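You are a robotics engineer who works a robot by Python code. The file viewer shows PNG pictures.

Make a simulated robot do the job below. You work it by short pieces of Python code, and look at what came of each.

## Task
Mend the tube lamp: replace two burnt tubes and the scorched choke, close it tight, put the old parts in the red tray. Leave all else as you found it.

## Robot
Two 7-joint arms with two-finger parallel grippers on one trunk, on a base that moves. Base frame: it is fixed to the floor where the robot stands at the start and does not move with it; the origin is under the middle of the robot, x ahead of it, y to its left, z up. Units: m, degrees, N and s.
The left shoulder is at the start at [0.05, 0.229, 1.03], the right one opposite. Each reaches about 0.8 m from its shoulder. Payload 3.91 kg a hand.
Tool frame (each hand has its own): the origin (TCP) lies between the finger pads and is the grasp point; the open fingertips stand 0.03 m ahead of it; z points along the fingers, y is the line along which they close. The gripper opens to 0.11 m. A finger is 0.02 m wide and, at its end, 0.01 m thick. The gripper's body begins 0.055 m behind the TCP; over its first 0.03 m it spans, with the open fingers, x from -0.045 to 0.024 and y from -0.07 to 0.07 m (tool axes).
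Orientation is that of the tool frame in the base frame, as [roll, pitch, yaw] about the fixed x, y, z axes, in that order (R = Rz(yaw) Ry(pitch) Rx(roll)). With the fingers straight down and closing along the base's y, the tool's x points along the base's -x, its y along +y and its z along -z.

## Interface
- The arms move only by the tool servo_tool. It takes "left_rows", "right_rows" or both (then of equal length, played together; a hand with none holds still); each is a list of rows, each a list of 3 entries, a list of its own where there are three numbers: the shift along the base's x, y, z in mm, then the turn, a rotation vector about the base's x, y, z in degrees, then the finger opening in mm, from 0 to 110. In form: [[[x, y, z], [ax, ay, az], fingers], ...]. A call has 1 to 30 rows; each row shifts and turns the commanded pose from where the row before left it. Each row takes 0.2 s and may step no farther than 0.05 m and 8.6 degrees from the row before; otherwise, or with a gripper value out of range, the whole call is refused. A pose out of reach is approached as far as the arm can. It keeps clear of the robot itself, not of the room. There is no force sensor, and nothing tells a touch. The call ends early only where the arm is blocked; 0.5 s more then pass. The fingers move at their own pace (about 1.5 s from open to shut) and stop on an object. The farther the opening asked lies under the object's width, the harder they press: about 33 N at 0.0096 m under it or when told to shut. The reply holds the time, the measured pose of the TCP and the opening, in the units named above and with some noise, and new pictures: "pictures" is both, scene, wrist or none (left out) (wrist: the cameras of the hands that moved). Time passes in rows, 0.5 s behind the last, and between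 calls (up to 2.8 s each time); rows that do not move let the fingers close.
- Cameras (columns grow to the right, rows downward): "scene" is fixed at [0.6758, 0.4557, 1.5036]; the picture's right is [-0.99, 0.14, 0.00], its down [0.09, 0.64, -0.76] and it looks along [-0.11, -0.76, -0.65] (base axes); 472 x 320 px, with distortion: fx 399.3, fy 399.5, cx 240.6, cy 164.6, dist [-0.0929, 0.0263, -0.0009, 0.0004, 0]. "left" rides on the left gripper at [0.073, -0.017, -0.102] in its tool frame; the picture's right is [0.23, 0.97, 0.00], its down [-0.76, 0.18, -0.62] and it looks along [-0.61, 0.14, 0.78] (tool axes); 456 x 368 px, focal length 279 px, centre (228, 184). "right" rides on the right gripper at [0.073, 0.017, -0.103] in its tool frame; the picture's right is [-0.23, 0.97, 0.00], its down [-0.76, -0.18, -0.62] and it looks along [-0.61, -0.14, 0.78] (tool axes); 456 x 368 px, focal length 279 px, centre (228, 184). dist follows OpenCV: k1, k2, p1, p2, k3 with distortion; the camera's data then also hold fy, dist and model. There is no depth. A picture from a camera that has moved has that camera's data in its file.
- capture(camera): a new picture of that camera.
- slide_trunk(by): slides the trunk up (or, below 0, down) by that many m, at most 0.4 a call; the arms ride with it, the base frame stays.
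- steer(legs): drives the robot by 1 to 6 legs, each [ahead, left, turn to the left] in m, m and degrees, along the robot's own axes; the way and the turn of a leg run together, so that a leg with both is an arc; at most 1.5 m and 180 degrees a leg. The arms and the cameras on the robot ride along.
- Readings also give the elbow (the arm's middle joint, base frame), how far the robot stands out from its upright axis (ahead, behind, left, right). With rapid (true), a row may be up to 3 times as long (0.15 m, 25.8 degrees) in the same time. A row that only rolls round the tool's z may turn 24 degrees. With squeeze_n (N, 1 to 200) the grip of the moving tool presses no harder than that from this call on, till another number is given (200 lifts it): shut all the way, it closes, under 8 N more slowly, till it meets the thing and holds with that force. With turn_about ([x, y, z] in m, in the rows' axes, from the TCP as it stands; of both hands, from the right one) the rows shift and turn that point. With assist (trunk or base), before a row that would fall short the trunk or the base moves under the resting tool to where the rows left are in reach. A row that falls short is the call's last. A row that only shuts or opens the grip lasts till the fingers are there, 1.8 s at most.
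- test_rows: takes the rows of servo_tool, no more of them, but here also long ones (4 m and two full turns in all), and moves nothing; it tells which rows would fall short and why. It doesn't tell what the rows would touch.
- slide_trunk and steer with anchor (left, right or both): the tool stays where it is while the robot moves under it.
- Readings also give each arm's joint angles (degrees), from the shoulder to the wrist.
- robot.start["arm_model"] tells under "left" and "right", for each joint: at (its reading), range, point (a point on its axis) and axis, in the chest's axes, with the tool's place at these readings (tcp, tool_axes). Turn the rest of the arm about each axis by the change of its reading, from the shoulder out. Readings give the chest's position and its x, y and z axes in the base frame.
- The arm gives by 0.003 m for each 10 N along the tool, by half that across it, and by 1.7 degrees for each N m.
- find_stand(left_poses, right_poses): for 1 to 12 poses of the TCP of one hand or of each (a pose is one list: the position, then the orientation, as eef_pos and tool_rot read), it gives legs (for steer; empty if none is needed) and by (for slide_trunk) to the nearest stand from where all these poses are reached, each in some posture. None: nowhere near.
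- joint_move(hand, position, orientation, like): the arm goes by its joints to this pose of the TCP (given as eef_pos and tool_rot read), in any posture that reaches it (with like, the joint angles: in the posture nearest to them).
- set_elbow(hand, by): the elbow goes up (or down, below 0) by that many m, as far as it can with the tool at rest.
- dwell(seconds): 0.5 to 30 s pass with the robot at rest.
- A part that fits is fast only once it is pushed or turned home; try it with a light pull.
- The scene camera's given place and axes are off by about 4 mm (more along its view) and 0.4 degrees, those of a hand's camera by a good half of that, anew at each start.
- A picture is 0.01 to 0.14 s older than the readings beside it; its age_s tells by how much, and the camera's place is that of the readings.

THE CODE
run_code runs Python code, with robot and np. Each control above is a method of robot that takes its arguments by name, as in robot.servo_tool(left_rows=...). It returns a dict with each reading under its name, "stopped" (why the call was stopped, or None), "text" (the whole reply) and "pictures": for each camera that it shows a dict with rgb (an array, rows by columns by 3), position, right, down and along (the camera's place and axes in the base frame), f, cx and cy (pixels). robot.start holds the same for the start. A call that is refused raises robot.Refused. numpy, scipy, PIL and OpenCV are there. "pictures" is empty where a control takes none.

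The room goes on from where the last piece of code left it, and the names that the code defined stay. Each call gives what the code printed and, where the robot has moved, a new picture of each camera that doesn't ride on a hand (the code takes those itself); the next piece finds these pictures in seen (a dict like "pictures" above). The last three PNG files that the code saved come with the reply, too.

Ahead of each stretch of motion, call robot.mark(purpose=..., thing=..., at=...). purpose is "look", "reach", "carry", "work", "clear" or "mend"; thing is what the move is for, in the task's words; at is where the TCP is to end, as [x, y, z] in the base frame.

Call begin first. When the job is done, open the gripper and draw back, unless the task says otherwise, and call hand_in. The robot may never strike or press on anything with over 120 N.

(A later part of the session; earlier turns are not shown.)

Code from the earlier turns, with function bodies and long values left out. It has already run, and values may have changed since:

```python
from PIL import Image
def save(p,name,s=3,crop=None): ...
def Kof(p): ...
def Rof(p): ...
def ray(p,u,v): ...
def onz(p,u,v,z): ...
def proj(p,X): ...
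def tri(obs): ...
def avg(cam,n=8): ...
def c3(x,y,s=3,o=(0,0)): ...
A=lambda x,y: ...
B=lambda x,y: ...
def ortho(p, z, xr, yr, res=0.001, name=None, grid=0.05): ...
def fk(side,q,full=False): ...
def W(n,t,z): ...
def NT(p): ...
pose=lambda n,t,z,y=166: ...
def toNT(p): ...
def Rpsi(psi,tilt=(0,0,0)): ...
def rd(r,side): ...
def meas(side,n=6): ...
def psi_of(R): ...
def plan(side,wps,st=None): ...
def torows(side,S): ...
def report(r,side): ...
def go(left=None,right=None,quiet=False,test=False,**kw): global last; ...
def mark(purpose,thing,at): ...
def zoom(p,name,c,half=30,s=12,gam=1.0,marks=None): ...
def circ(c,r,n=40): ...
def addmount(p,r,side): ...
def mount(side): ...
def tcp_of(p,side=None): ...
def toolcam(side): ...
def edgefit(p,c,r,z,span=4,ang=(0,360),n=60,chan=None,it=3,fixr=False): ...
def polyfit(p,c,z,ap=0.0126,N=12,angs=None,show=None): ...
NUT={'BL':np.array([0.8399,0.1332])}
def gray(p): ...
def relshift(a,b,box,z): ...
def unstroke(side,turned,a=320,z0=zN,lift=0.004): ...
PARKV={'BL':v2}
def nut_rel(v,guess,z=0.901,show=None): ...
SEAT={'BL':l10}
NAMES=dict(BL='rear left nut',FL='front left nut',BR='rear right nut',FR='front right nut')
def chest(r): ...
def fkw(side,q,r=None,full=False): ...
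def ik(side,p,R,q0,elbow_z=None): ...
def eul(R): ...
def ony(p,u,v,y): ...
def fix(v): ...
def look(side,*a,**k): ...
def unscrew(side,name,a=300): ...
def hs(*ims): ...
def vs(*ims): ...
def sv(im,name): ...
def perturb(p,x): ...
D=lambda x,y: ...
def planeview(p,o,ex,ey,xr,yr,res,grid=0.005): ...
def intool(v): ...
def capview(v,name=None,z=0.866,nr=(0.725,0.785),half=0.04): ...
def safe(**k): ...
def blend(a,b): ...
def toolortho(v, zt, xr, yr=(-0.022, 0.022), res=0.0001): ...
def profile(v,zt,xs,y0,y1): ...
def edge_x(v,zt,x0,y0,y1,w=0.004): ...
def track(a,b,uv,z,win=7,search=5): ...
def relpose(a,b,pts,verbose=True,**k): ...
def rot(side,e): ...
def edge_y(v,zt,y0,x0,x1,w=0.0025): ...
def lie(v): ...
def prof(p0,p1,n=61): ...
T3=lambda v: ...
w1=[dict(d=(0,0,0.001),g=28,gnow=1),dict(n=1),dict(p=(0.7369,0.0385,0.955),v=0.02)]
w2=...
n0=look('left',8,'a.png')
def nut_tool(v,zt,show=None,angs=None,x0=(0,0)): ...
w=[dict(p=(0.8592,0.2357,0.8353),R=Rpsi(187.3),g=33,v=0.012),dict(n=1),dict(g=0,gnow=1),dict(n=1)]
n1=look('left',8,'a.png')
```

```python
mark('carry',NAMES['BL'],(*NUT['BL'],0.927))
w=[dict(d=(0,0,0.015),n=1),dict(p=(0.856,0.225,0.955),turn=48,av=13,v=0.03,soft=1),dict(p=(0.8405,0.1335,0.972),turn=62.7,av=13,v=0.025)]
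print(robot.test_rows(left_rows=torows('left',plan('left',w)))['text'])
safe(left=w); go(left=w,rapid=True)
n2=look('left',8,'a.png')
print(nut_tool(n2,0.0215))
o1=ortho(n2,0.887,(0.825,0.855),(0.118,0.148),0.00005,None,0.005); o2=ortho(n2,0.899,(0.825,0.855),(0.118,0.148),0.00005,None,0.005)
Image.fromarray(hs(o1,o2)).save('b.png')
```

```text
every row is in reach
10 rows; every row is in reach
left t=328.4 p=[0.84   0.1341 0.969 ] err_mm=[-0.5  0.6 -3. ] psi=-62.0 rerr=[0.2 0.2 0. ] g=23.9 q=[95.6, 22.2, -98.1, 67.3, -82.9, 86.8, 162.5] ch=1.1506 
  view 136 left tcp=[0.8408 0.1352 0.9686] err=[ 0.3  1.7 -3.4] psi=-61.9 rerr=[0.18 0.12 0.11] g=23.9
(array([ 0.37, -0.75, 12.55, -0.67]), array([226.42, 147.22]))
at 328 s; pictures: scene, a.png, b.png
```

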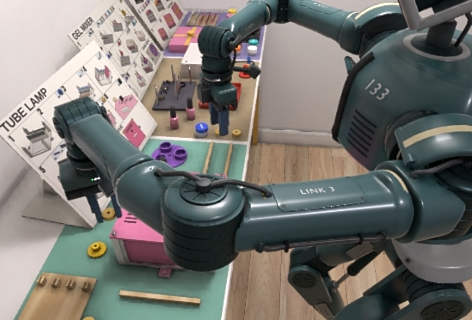

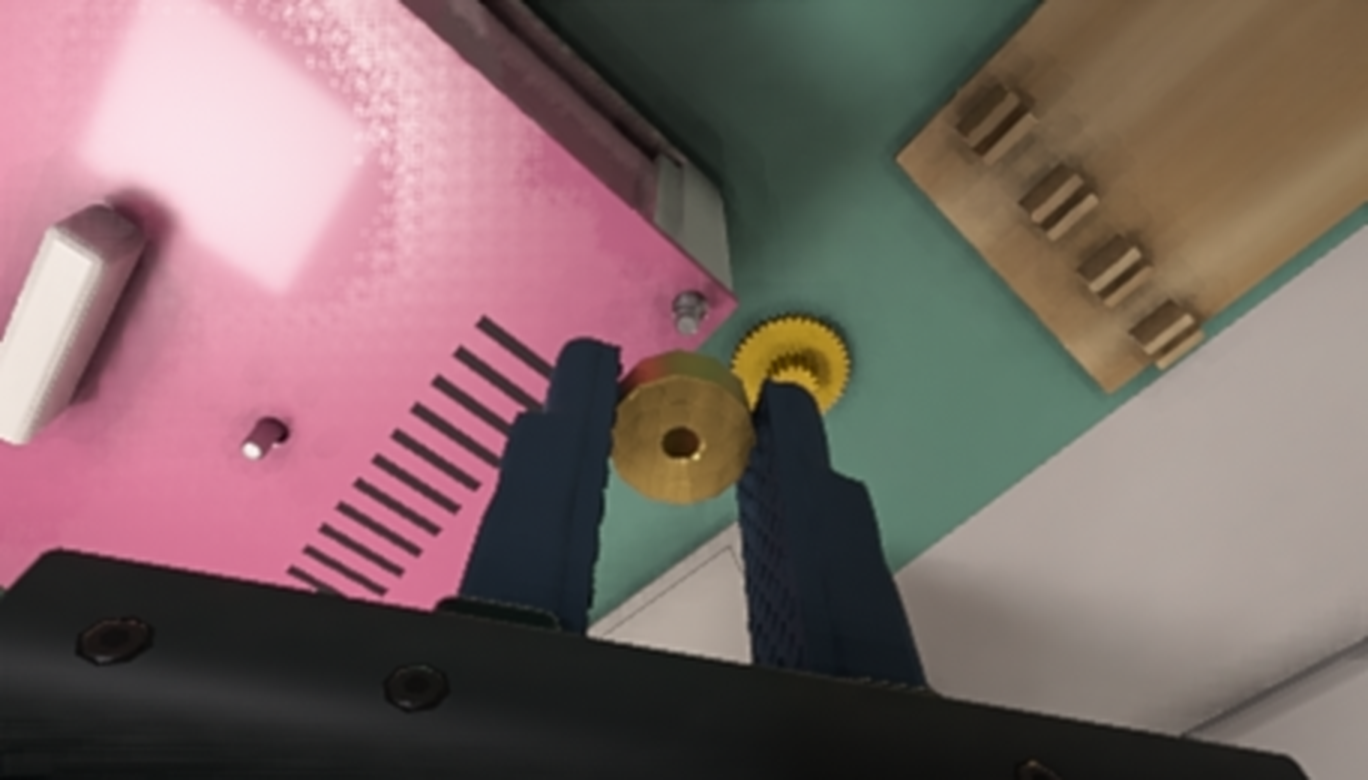

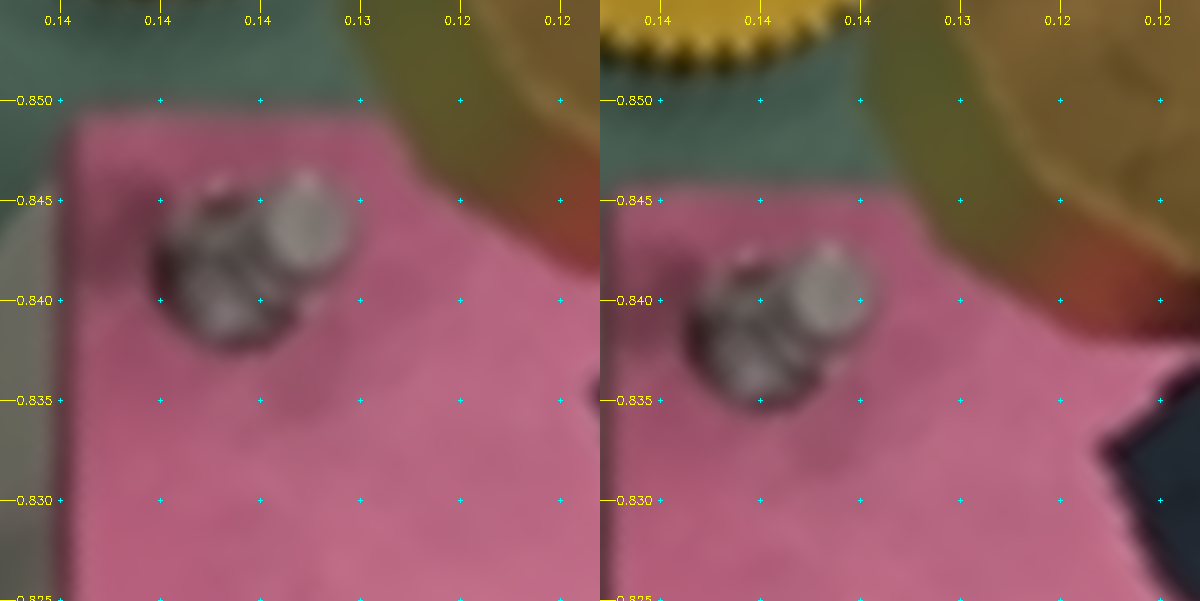

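```python
print(polyfit(n2,n2['tcp'],n2['tcp'][2]-0.0215), n2['tcp'])
# lid features in lid coordinates, taken from the seated picture
sb=SEAT['BL']; save(sb,'a.png',3,(0,0,456,250))
print(proj(sb,[[0.8,0.1,0.887]]))
o1=ortho(sb,sb['tcp'][2]-0.0335,(0.77,0.86),(0.02,0.15),0.0002,None,0.01); o2=ortho(n2,0.887,(0.77,0.86),(0.02,0.15),0.0002,None,0.01)
Image.fromarray(hs(o1,o2)).save('b.png')
```

```text
(array([0.8399, 0.1352, 0.9471]), np.float64(0.01252710082358347), np.float64(-1.8878475966466794)) [0.8408 0.1352 0.9686]
[[149.3312  63.0694]]
at 328 s; pictures: a.png, b.png
```

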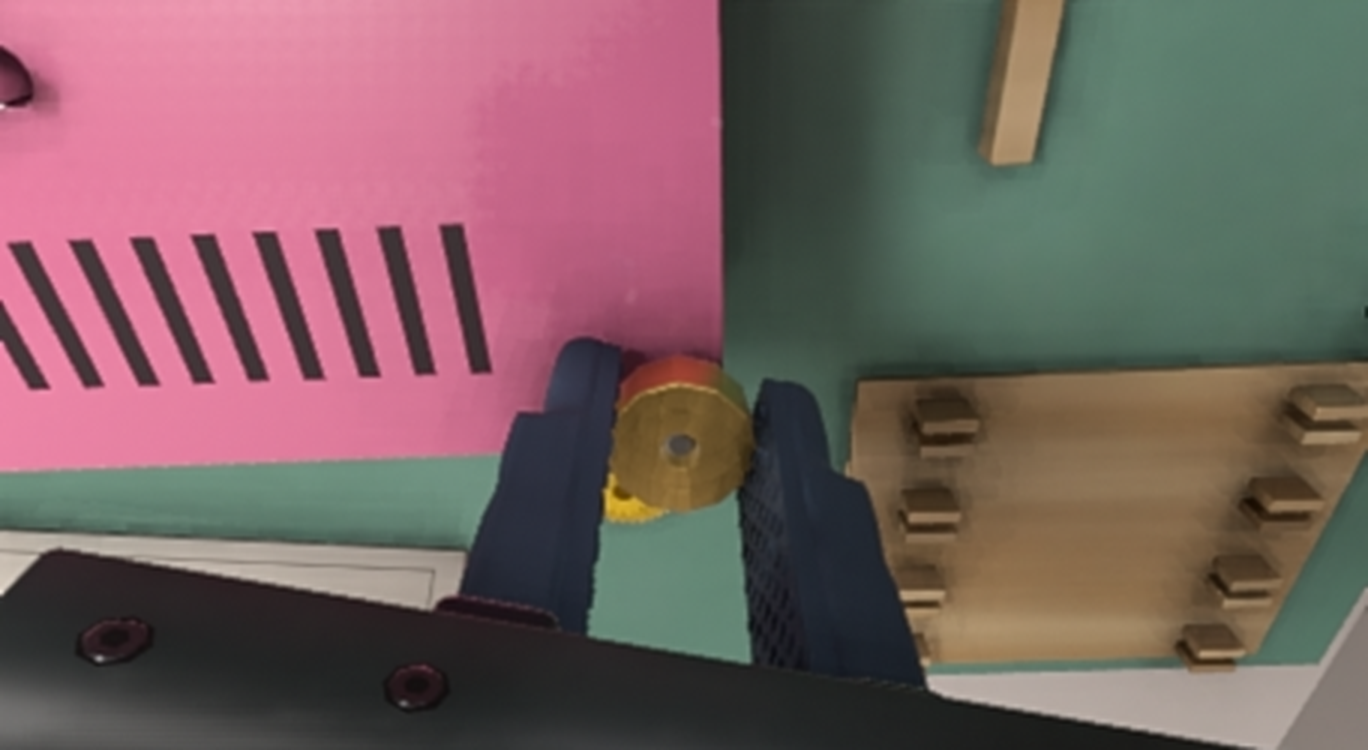

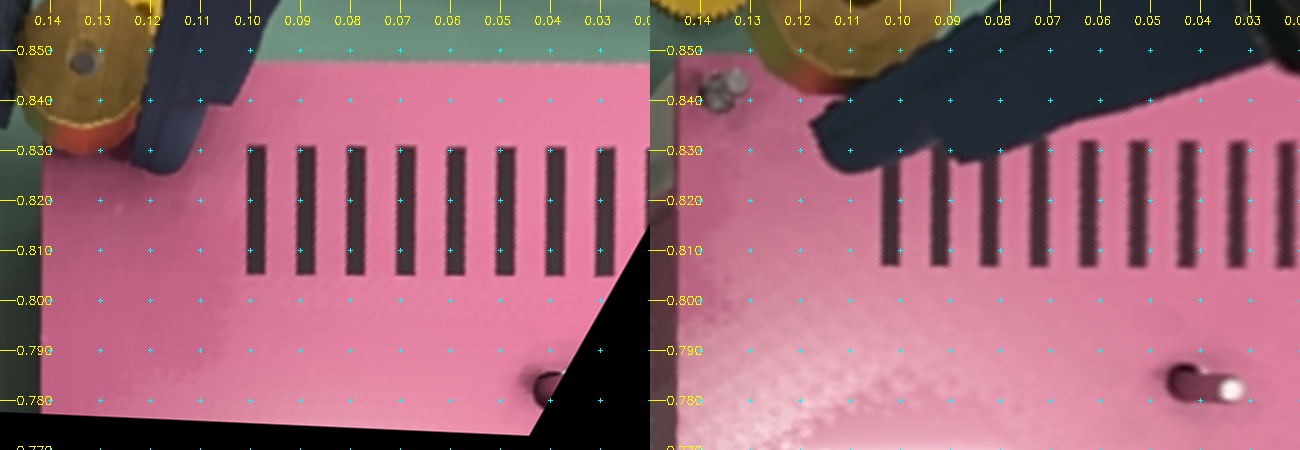

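```python
go(left=[dict(p=(0.8413,0.1341,0.939),v=0.012)])
n3=look('left',8,'a.png')
zlid=0.8855
P2=[(484,320,zlid),(460,350,zlid),(436,378,zlid),(416,406,zlid),(396,432,zlid),(378,457,zlid),(358,482,zlid),(475,486,zlid),(457,510,zlid),(437,532,zlid),(418,553,zlid),(270,432,zlid),(900,158,0.803),(1108,390,0.803),(995,120,0.812),(1055,200,0.812),(1115,270,0.812),(1165,333,0.812)]
d,dr=relpose(n2,n3,P2)
print(nut_tool(n3,0.0215))
```

```text
left t=329.5 p=[0.8412 0.1346 0.9373] err_mm=[-0.1  0.5 -1.7] psi=-62.1 rerr=[ 0.3  0.1 -0.1] g=23.9 q=[92.6, 22.0, -99.1, 66.7, -84.5, 83.7, 162.1] ch=1.1506 
  view 137 left tcp=[0.8402 0.1353 0.9372] err=[-1.1  1.2 -1.8] psi=-62.0 rerr=[ 0.15  0.18 -0.04] g=23.9
  rel: n 17 rms px 1.8 dTCP mm [  1.04   1.05 -32.3 ] drot [ 0.   -0.04  0.05] corr [ 1.31  0.6  -0.93  0.04 -0.09  0.2 ]
(array([ 0.38, -0.76, 12.54, -0.72]), array([226.44, 147.25]))
at 329 s; pictures: scene, a.png
```

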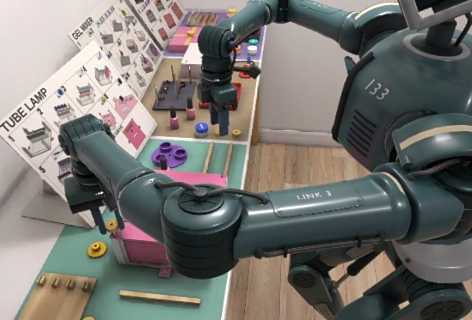

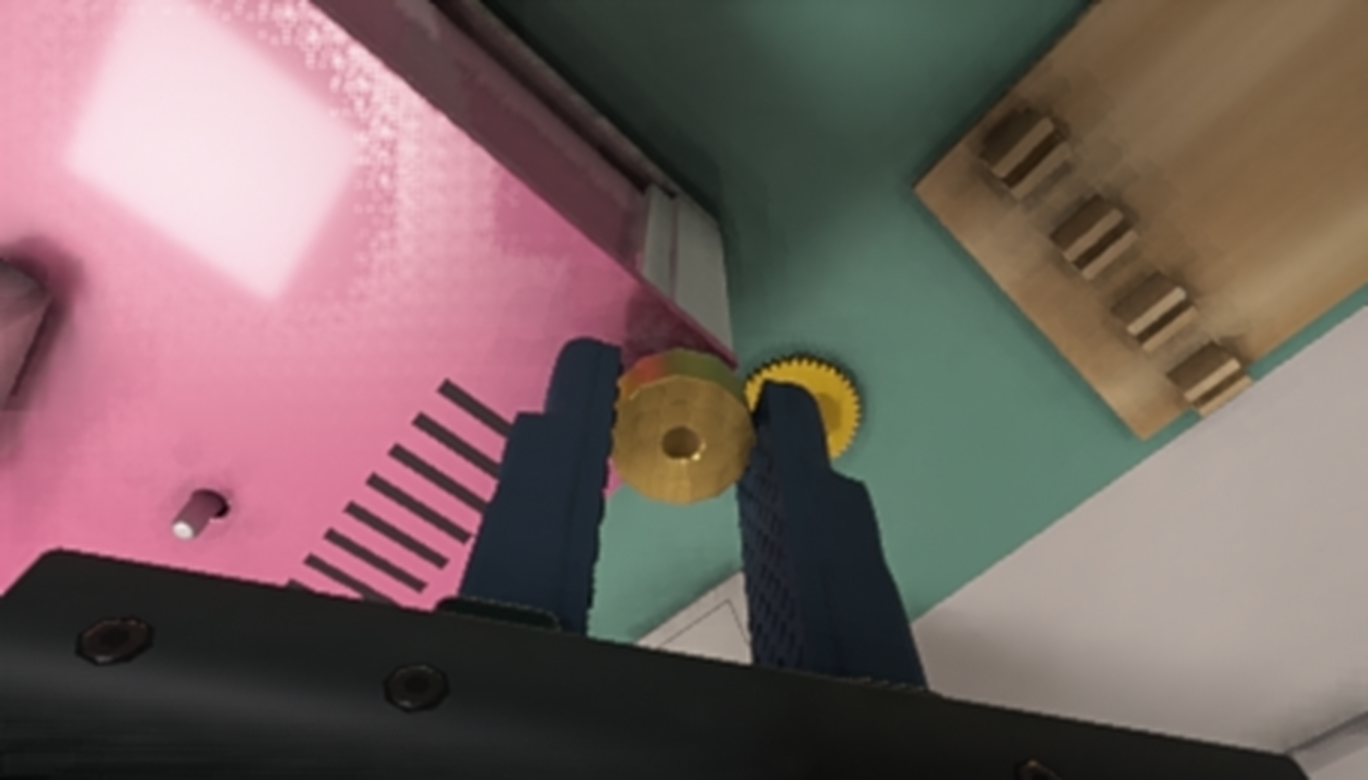

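```python
go(left=[dict(p=(0.8413,0.1340,0.9258),n=4)])
n4=look('left',8,'a.png')
P3=[(446,383,zlid),(420,418,zlid),(394,449,zlid),(372,478,zlid),(350,506,zlid),(442,563,zlid),(420,586,zlid),(210,503,zlid),(918,188,0.803),(1142,436,0.803),(1025,150,0.812),(1095,235,0.812),(1155,310,0.812),(1210,378,0.812)]
n3c=dict(n3); sh=(n2['tcp']+d)-n3['tcp']; n3c['position']=n3['position']+sh; n3c['tcp']=n3['tcp']+sh
d4,dr=relpose(n3c,n4,P3)
print(nut_tool(n4,0.0215,show='b.png'), n3c['tcp']+d4)
```

```text
left t=330.7 p=[0.8412 0.1337 0.9258] err_mm=[-0.1 -0.3  0. ] psi=-62.1 rerr=[ 0.2  0.1 -0.1] g=23.8 q=[91.5, 21.8, -99.5, 66.3, -85.1, 82.6, 162.0] ch=1.1507 
  view 138 left tcp=[0.8411 0.1349 0.9261] err=[-0.2  0.9  0.3] psi=-62.0 rerr=[ 0.11  0.13 -0.03] g=23.8
  rel: n 13 rms px 1.06 dTCP mm [ -0.13  -0.22 -11.49] drot [-0.1  -0.02 -0.05] corr [ 0.74  1.28 -1.28 -0.06  0.03 -0.06]
(array([ 0.53, -0.77, 12.54,  0.62]), array([226.47, 147.02])) [0.8417 0.136  0.9248]
at 331 s; pictures: scene, a.png, b.png
```

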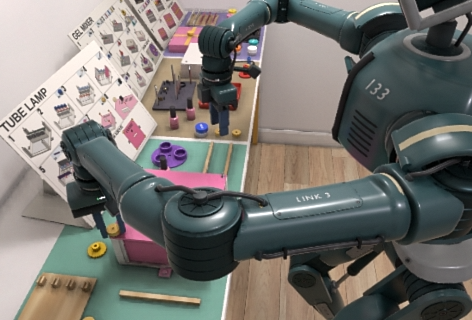

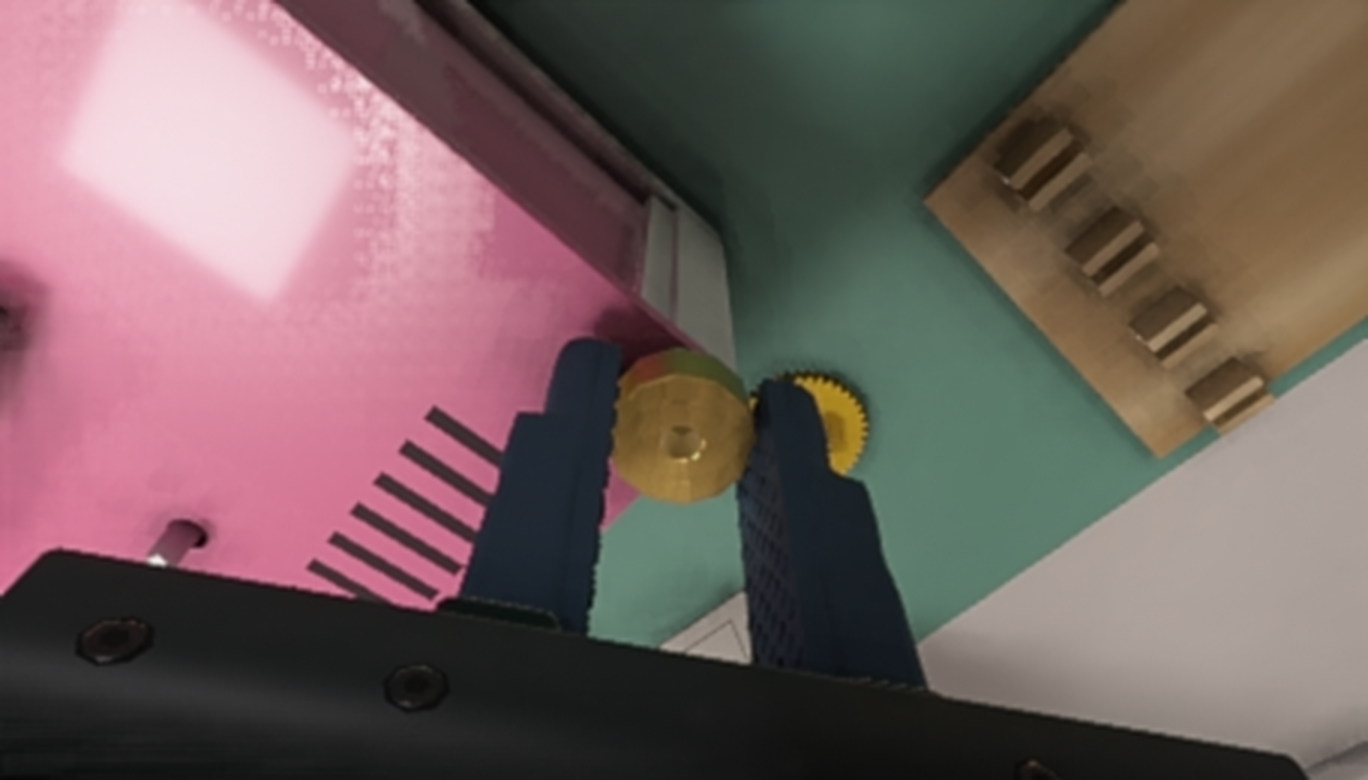

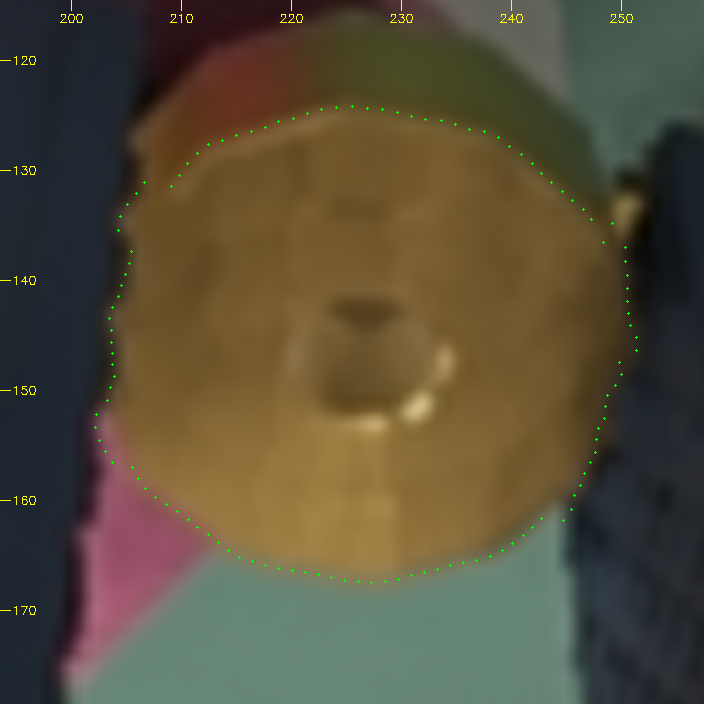

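```python
mark('work',NAMES['BL'],(*NUT['BL'],0.9215))
w=[dict(d=(0,0,-0.0004),turn=-8),dict(turn=-292,av=23.5)]
go(left=w)
n5=look('left',8,'a.png')
print(nut_tool(n5,0.0215,show='b.png'))
def vent_scale(v,z):
    """pitch of the vents seen at the assumed lid height -> lid depth below TCP"""
    res=0.0002; o=ortho(v,z,(0.810,0.826),(-0.03,0.11),res,None,0).astype(float)
    return o
o=[ortho(v,0.8855,(0.79,0.85),(0.0,0.15),0.0002,None,0.01) for v in (n4,n5)]
Image.fromarray(np.vstack(o)).save('c.png')
```

```text
left t=334.0 p=[0.8408 0.1332 0.9255] err_mm=[-0.5 -0.8  0.1] psi=-2.1 rerr=[-0.1  0.1 -0.1] g=23.3 q=[88.3, 22.2, -94.3, 66.3, -89.4, 84.8, -137.9] ch=1.1525 
  view 139 left tcp=[0.8415 0.1336 0.9251] err=[ 0.2 -0.4 -0.3] psi=-2.0 rerr=[-0.06  0.06  0.04] g=23.3
(array([ 0.31, -0.57, 12.14,  5.05]), array([226.72, 147.45]))
at 334 s; pictures: scene, a.png, b.png, c.png
```

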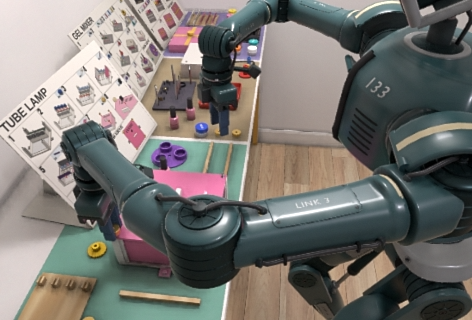

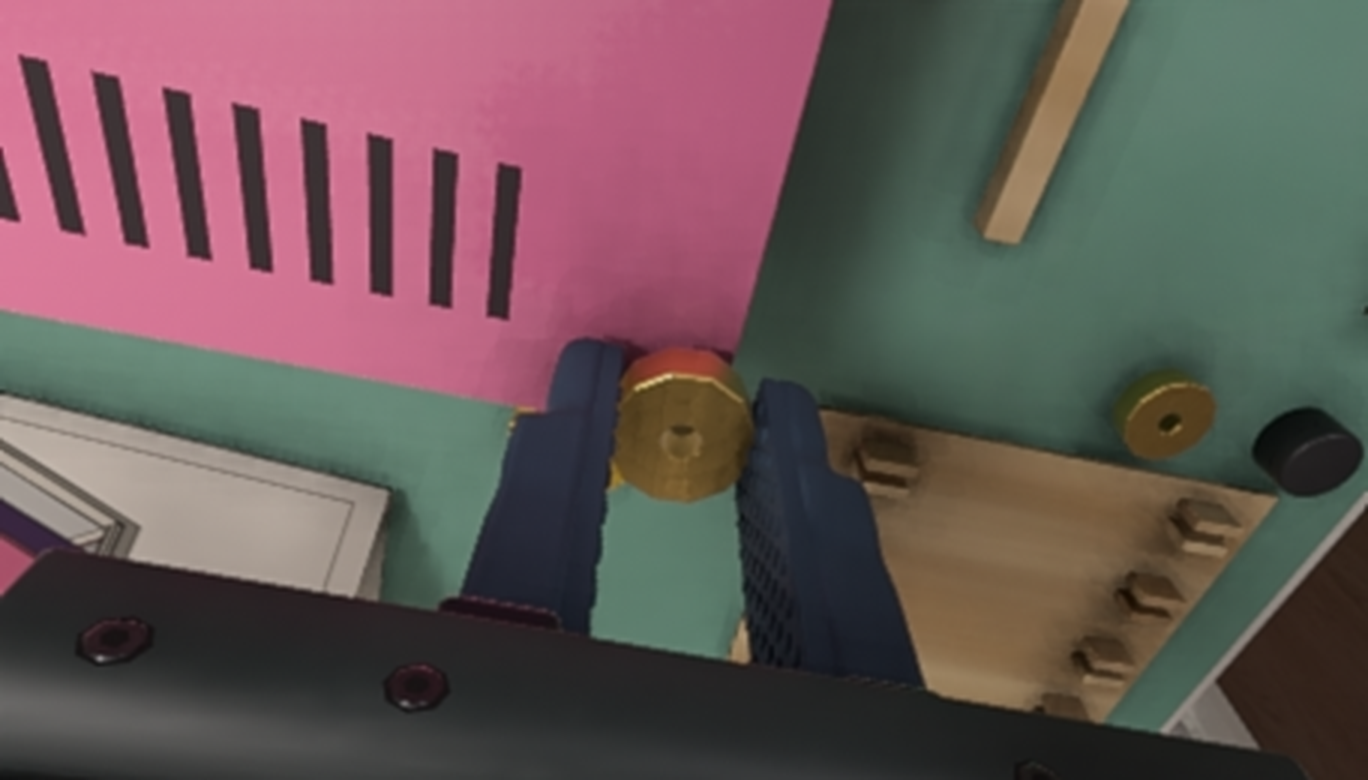

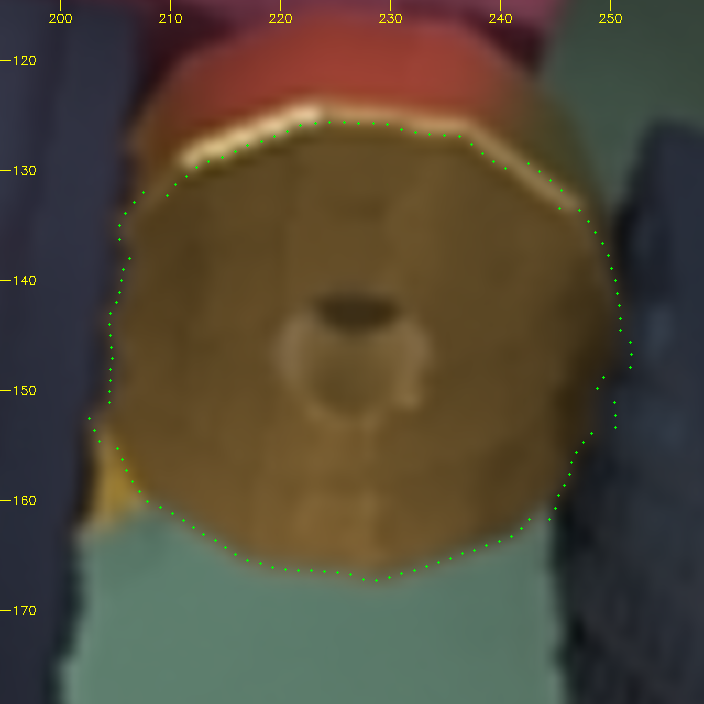

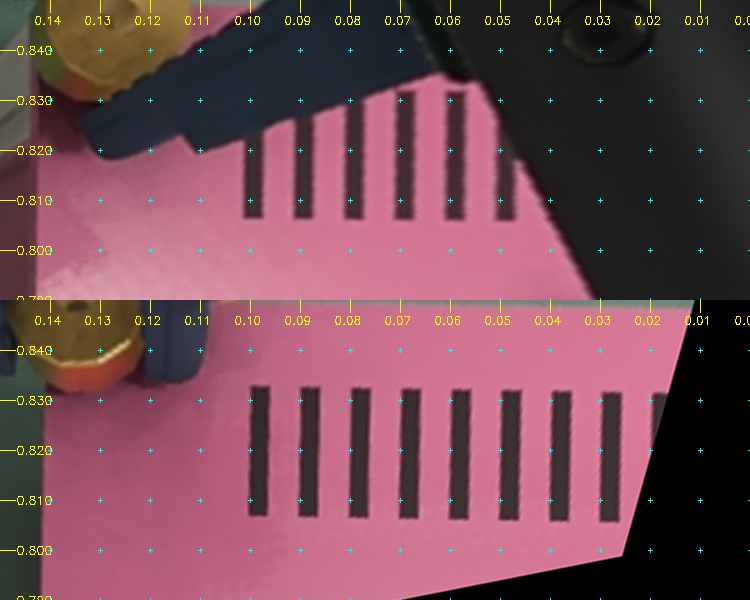

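```python
def stroke(side,a=300,back=300,dz=-0.0008):
    w=[dict(d=(0,0,dz),g=34,gnow=1),dict(turn=back,av=23.5),dict(g=0,gnow=1),dict(turn=-a,av=23.5)]
    go(**{side:w})
    return look(side,8,'x.png')
def strip(vs_,name,c=(228,148),h=30,s=5):
    Image.fromarray(np.hstack([zoom(v,None,c,h,s,gam=0.8) for v in vs_])).save(name)
TB={'BL':[n5]}
for k,dz in enumerate((0.0,-0.0008,-0.0008)):
    v=stroke('left',dz=dz); TB['BL'].append(v); print(nut_tool(v,0.0215))
strip(TB['BL']+[SEAT['BL']],'a.png'); save(v,'b.png',3,(0,0,456,260)); strip(TB['BL']+[SEAT['BL']],'c.png',(227,147),10,14)
```

```text
left t=341.3 p=[0.8415 0.1341 0.9215] err_mm=[ 0.2  0.1 -3.9] psi=-2.1 rerr=[ 0.1  0.2 -0.1] g=24.3 q=[88.0, 22.2, -94.4, 66.4, -89.6, 84.7, -137.7] ch=1.1528 
  view 140 left tcp=[0.8404 0.1347 0.9228] err=[-0.9  0.7 -2.6] psi=-2.1 rerr=[ 0.13  0.   -0.06] g=24.3
(array([-0.73, -0.45, 12.78,  4.4 ]), array([226.47, 149.18]))
left t=348.4 p=[0.8416 0.1334 0.9232] err_mm=[ 0.3 -0.6 -1.4] psi=-1.7 rerr=[ 0.1 -0.   0.3] g=24.6 q=[87.8, 22.3, -94.1, 66.5, -90.0, 84.6, -137.4] ch=1.1536 
  view 141 left tcp=[0.8417 0.1344 0.9225] err=[ 0.4  0.4 -2.1] psi=-1.7 rerr=[-0.02 -0.13  0.28] g=24.6
(array([-0.  , -0.43, 12.2 ,  4.15]), array([226.79, 148.01]))
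left t=355.4 p=[0.8412 0.1335 0.9226] err_mm=[-0.1 -0.5 -1.2] psi=-2.2 rerr=[ 0.2 -0.1 -0.2] g=22.9 q=[87.8, 22.2, -94.3, 66.4, -90.1, 84.5, -137.7] ch=1.1541 
  view 142 left tcp=[0.842  0.1338 0.921 ] err=[ 0.7 -0.2 -2.8] psi=-2.0 rerr=[ 0.12 -0.1  -0.05] g=22.9
(array([ 0.39, -0.42, 12.19,  7.16]), array([226.97, 147.38]))
at 355 s; pictures: scene, a.png, b.png, c.png
```

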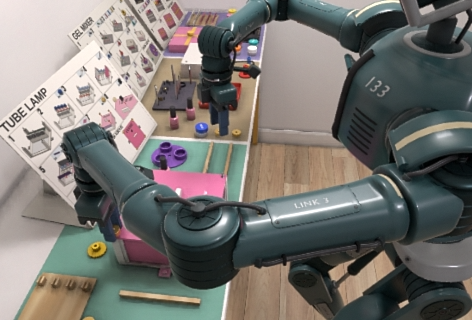

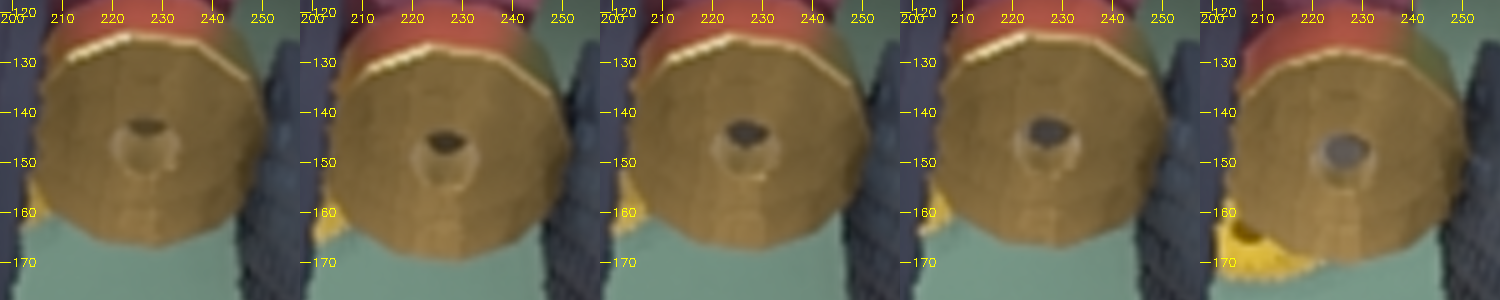

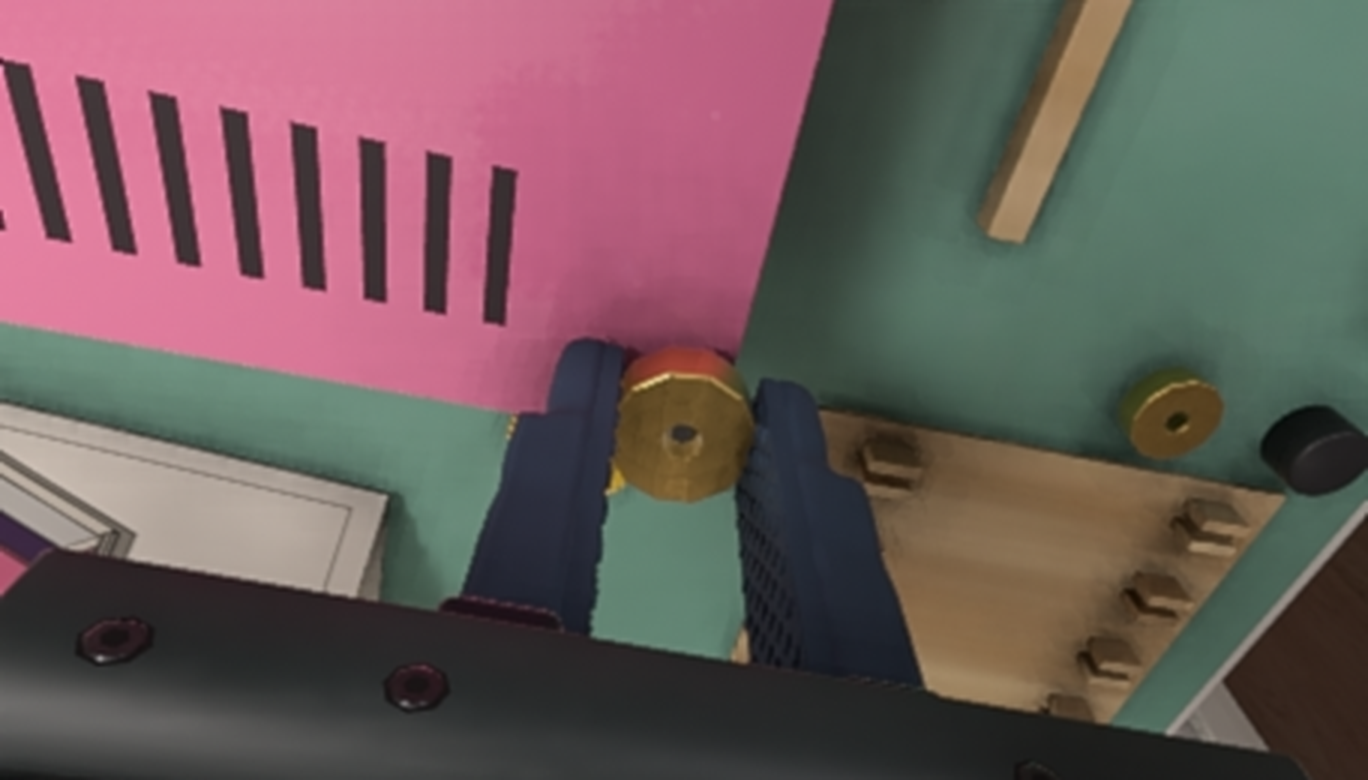

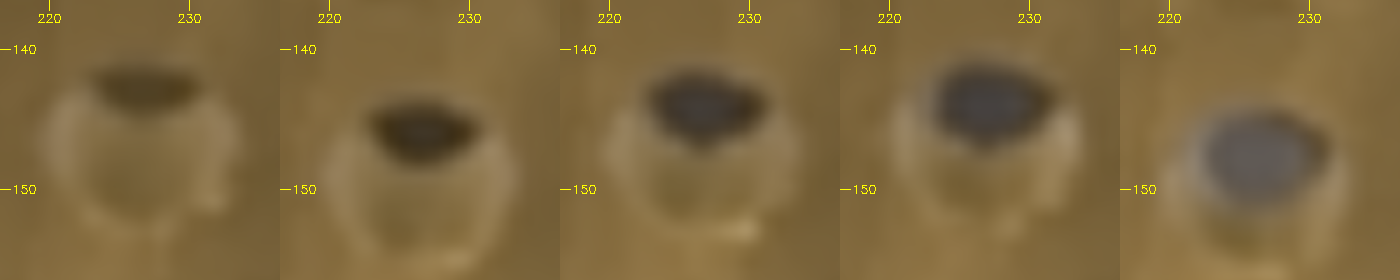

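```python
v=stroke('left',a=262,dz=-0.0008); TB['BL'].append(v); print(nut_tool(v,0.0215,show='b.png'))
strip(TB['BL'][-2:]+[SEAT['BL']],'a.png',s=7); strip(TB['BL']+[SEAT['BL']],'c.png',(227,147),10,12)
```

```text
left t=362.0 p=[0.8408 0.1337 0.9221] err_mm=[-0.5 -0.3 -0.9] psi=36.5 rerr=[0.  0.1 0.5] g=24.5 q=[88.0, 22.1, -94.4, 66.2, -89.5, 84.6, -99.4] ch=1.1531 
  view 143 left tcp=[0.841  0.134  0.9216] err=[-0.3  0.  -1.4] psi=36.4 rerr=[-0.1   0.21  0.41] g=24.5
(array([ 0.  , -0.53, 12.29,  6.87]), array([226.6 , 147.97]))
at 362 s; pictures: scene, b.png, a.png, c.png
```

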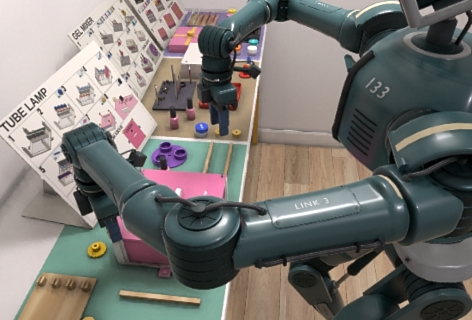

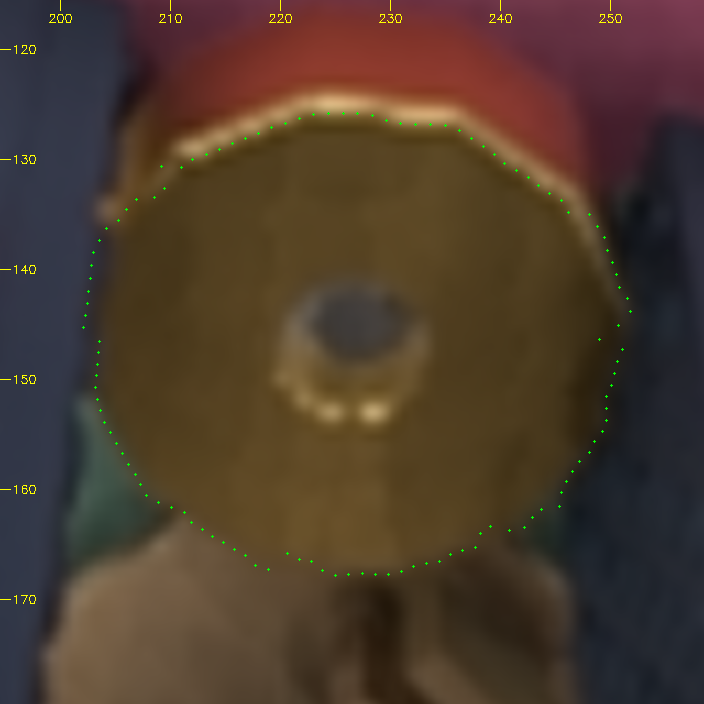

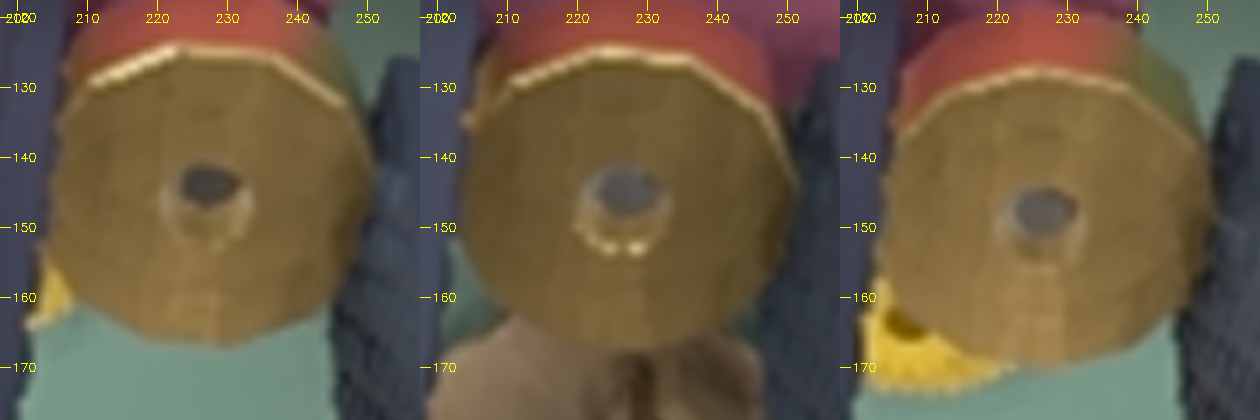

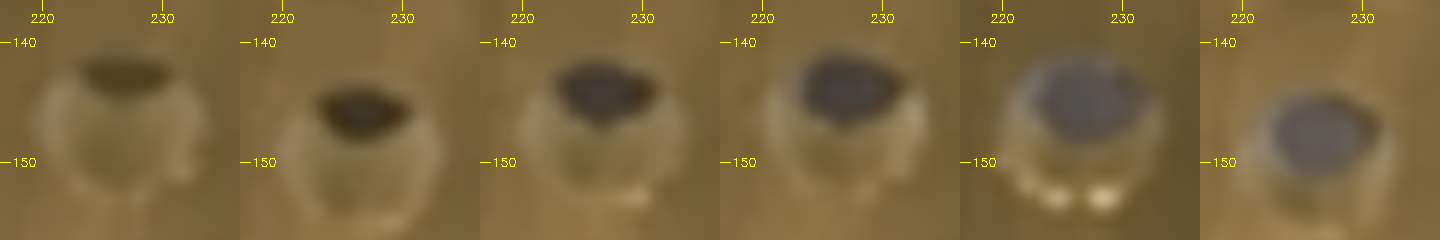

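```python
go(left=[dict(turn=-14,av=7)])
v=look('left',8,'x.png'); TB['BL'].append(v); print(nut_tool(v,0.0215,show='b.png'))
for u in TB['BL'][-2:]+[SEAT['BL']]: print(nut_rel(u,u['tcp'],u['tcp'][2]-0.021)[2])
strip(TB['BL'][-2:]+[SEAT['BL']],'a.png',s=7)
```

```text
left t=362.8 p=[0.8408 0.1336 0.9221] err_mm=[-0.5 -0.4 -0.9] psi=22.8 rerr=[-0.1  0.2  0.8] g=24.8 q=[87.9, 22.2, -94.3, 66.4, -89.7, 84.6, -113.0] ch=1.1531 
  view 144 left tcp=[0.8414 0.1348 0.9216] err=[ 0.1  0.8 -1.4] psi=22.8 rerr=[0.01 0.14 0.82] g=24.8
(array([ 0.07, -0.45, 12.21,  6.71]), array([226.77, 147.86]))
13.276424471719771
-0.9428400416289477
13.688358024550038
at 363 s; pictures: scene, x.png, b.png, a.png
```

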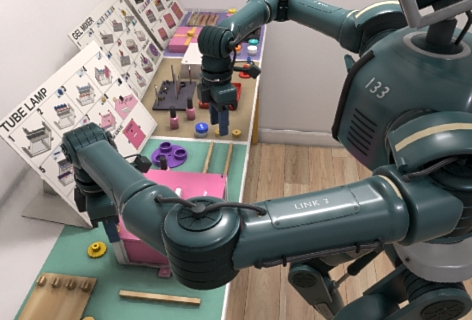

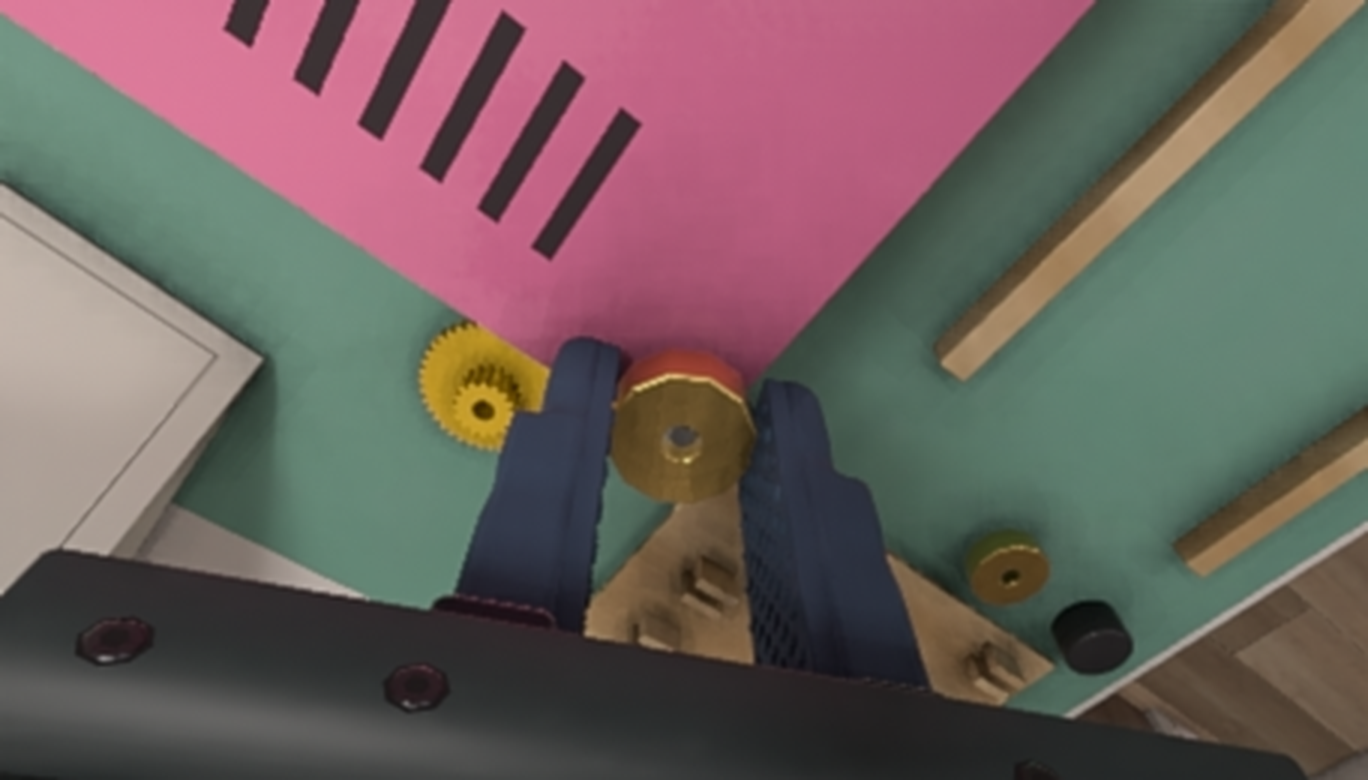

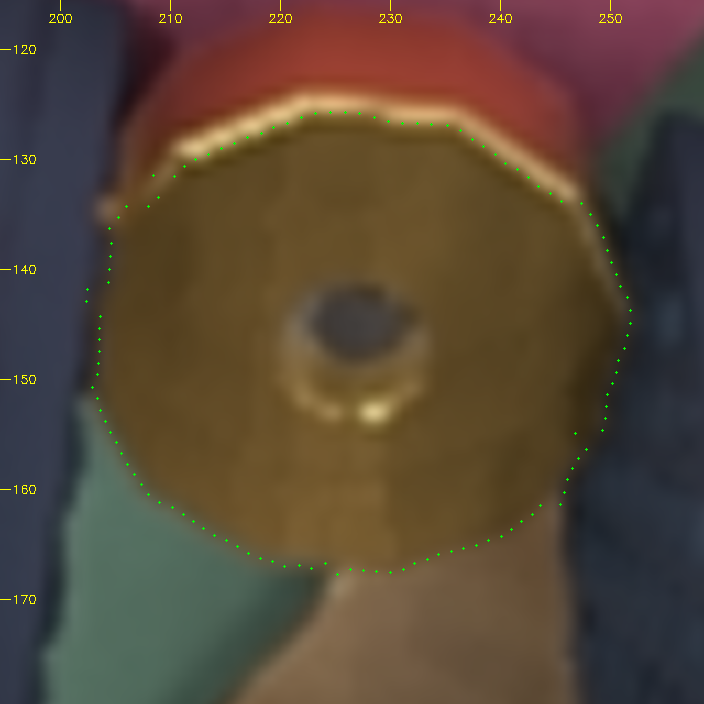

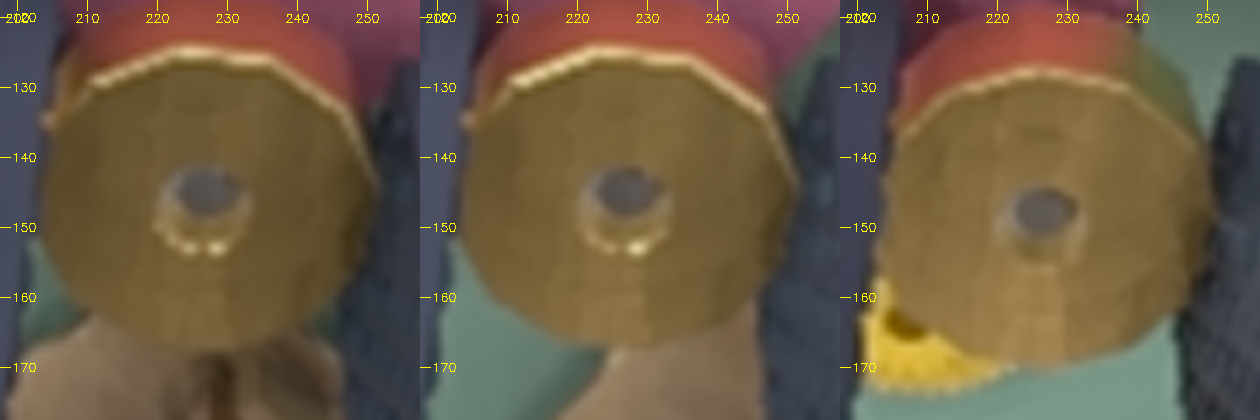

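```python
go(left=[dict(turn=-14,av=7)])
v=look('left',8,'x.png'); TB['BL'].append(v); print(nut_tool(v,0.0215,show='b.png'))
for u in TB['BL'][-3:]: print(nut_rel(u,u['tcp'],u['tcp'][2]-0.021)[2])
strip(TB['BL'][-2:]+[SEAT['BL']],'a.png',s=7)
```

```text
left t=363.5 p=[0.8413 0.1343 0.921 ] err_mm=[-0.   0.3 -2. ] psi=8.6 rerr=[-0.2 -0.   0.6] g=24.9 q=[88.9, 22.2, -95.8, 66.6, -88.4, 83.9, -127.2] ch=1.1521 
  view 145 left tcp=[0.8396 0.1346 0.9223] err=[-1.7  0.6 -0.7] psi=8.5 rerr=[0.   0.13 0.46] g=24.9
(array([ -0.64,  -0.49,  12.22, -10.2 ]), array([226.34, 149.01]))
13.276424471719771
-0.9428400416289477
-3.2266985481815524
at 363 s; pictures: scene, x.png, b.png, a.png
```

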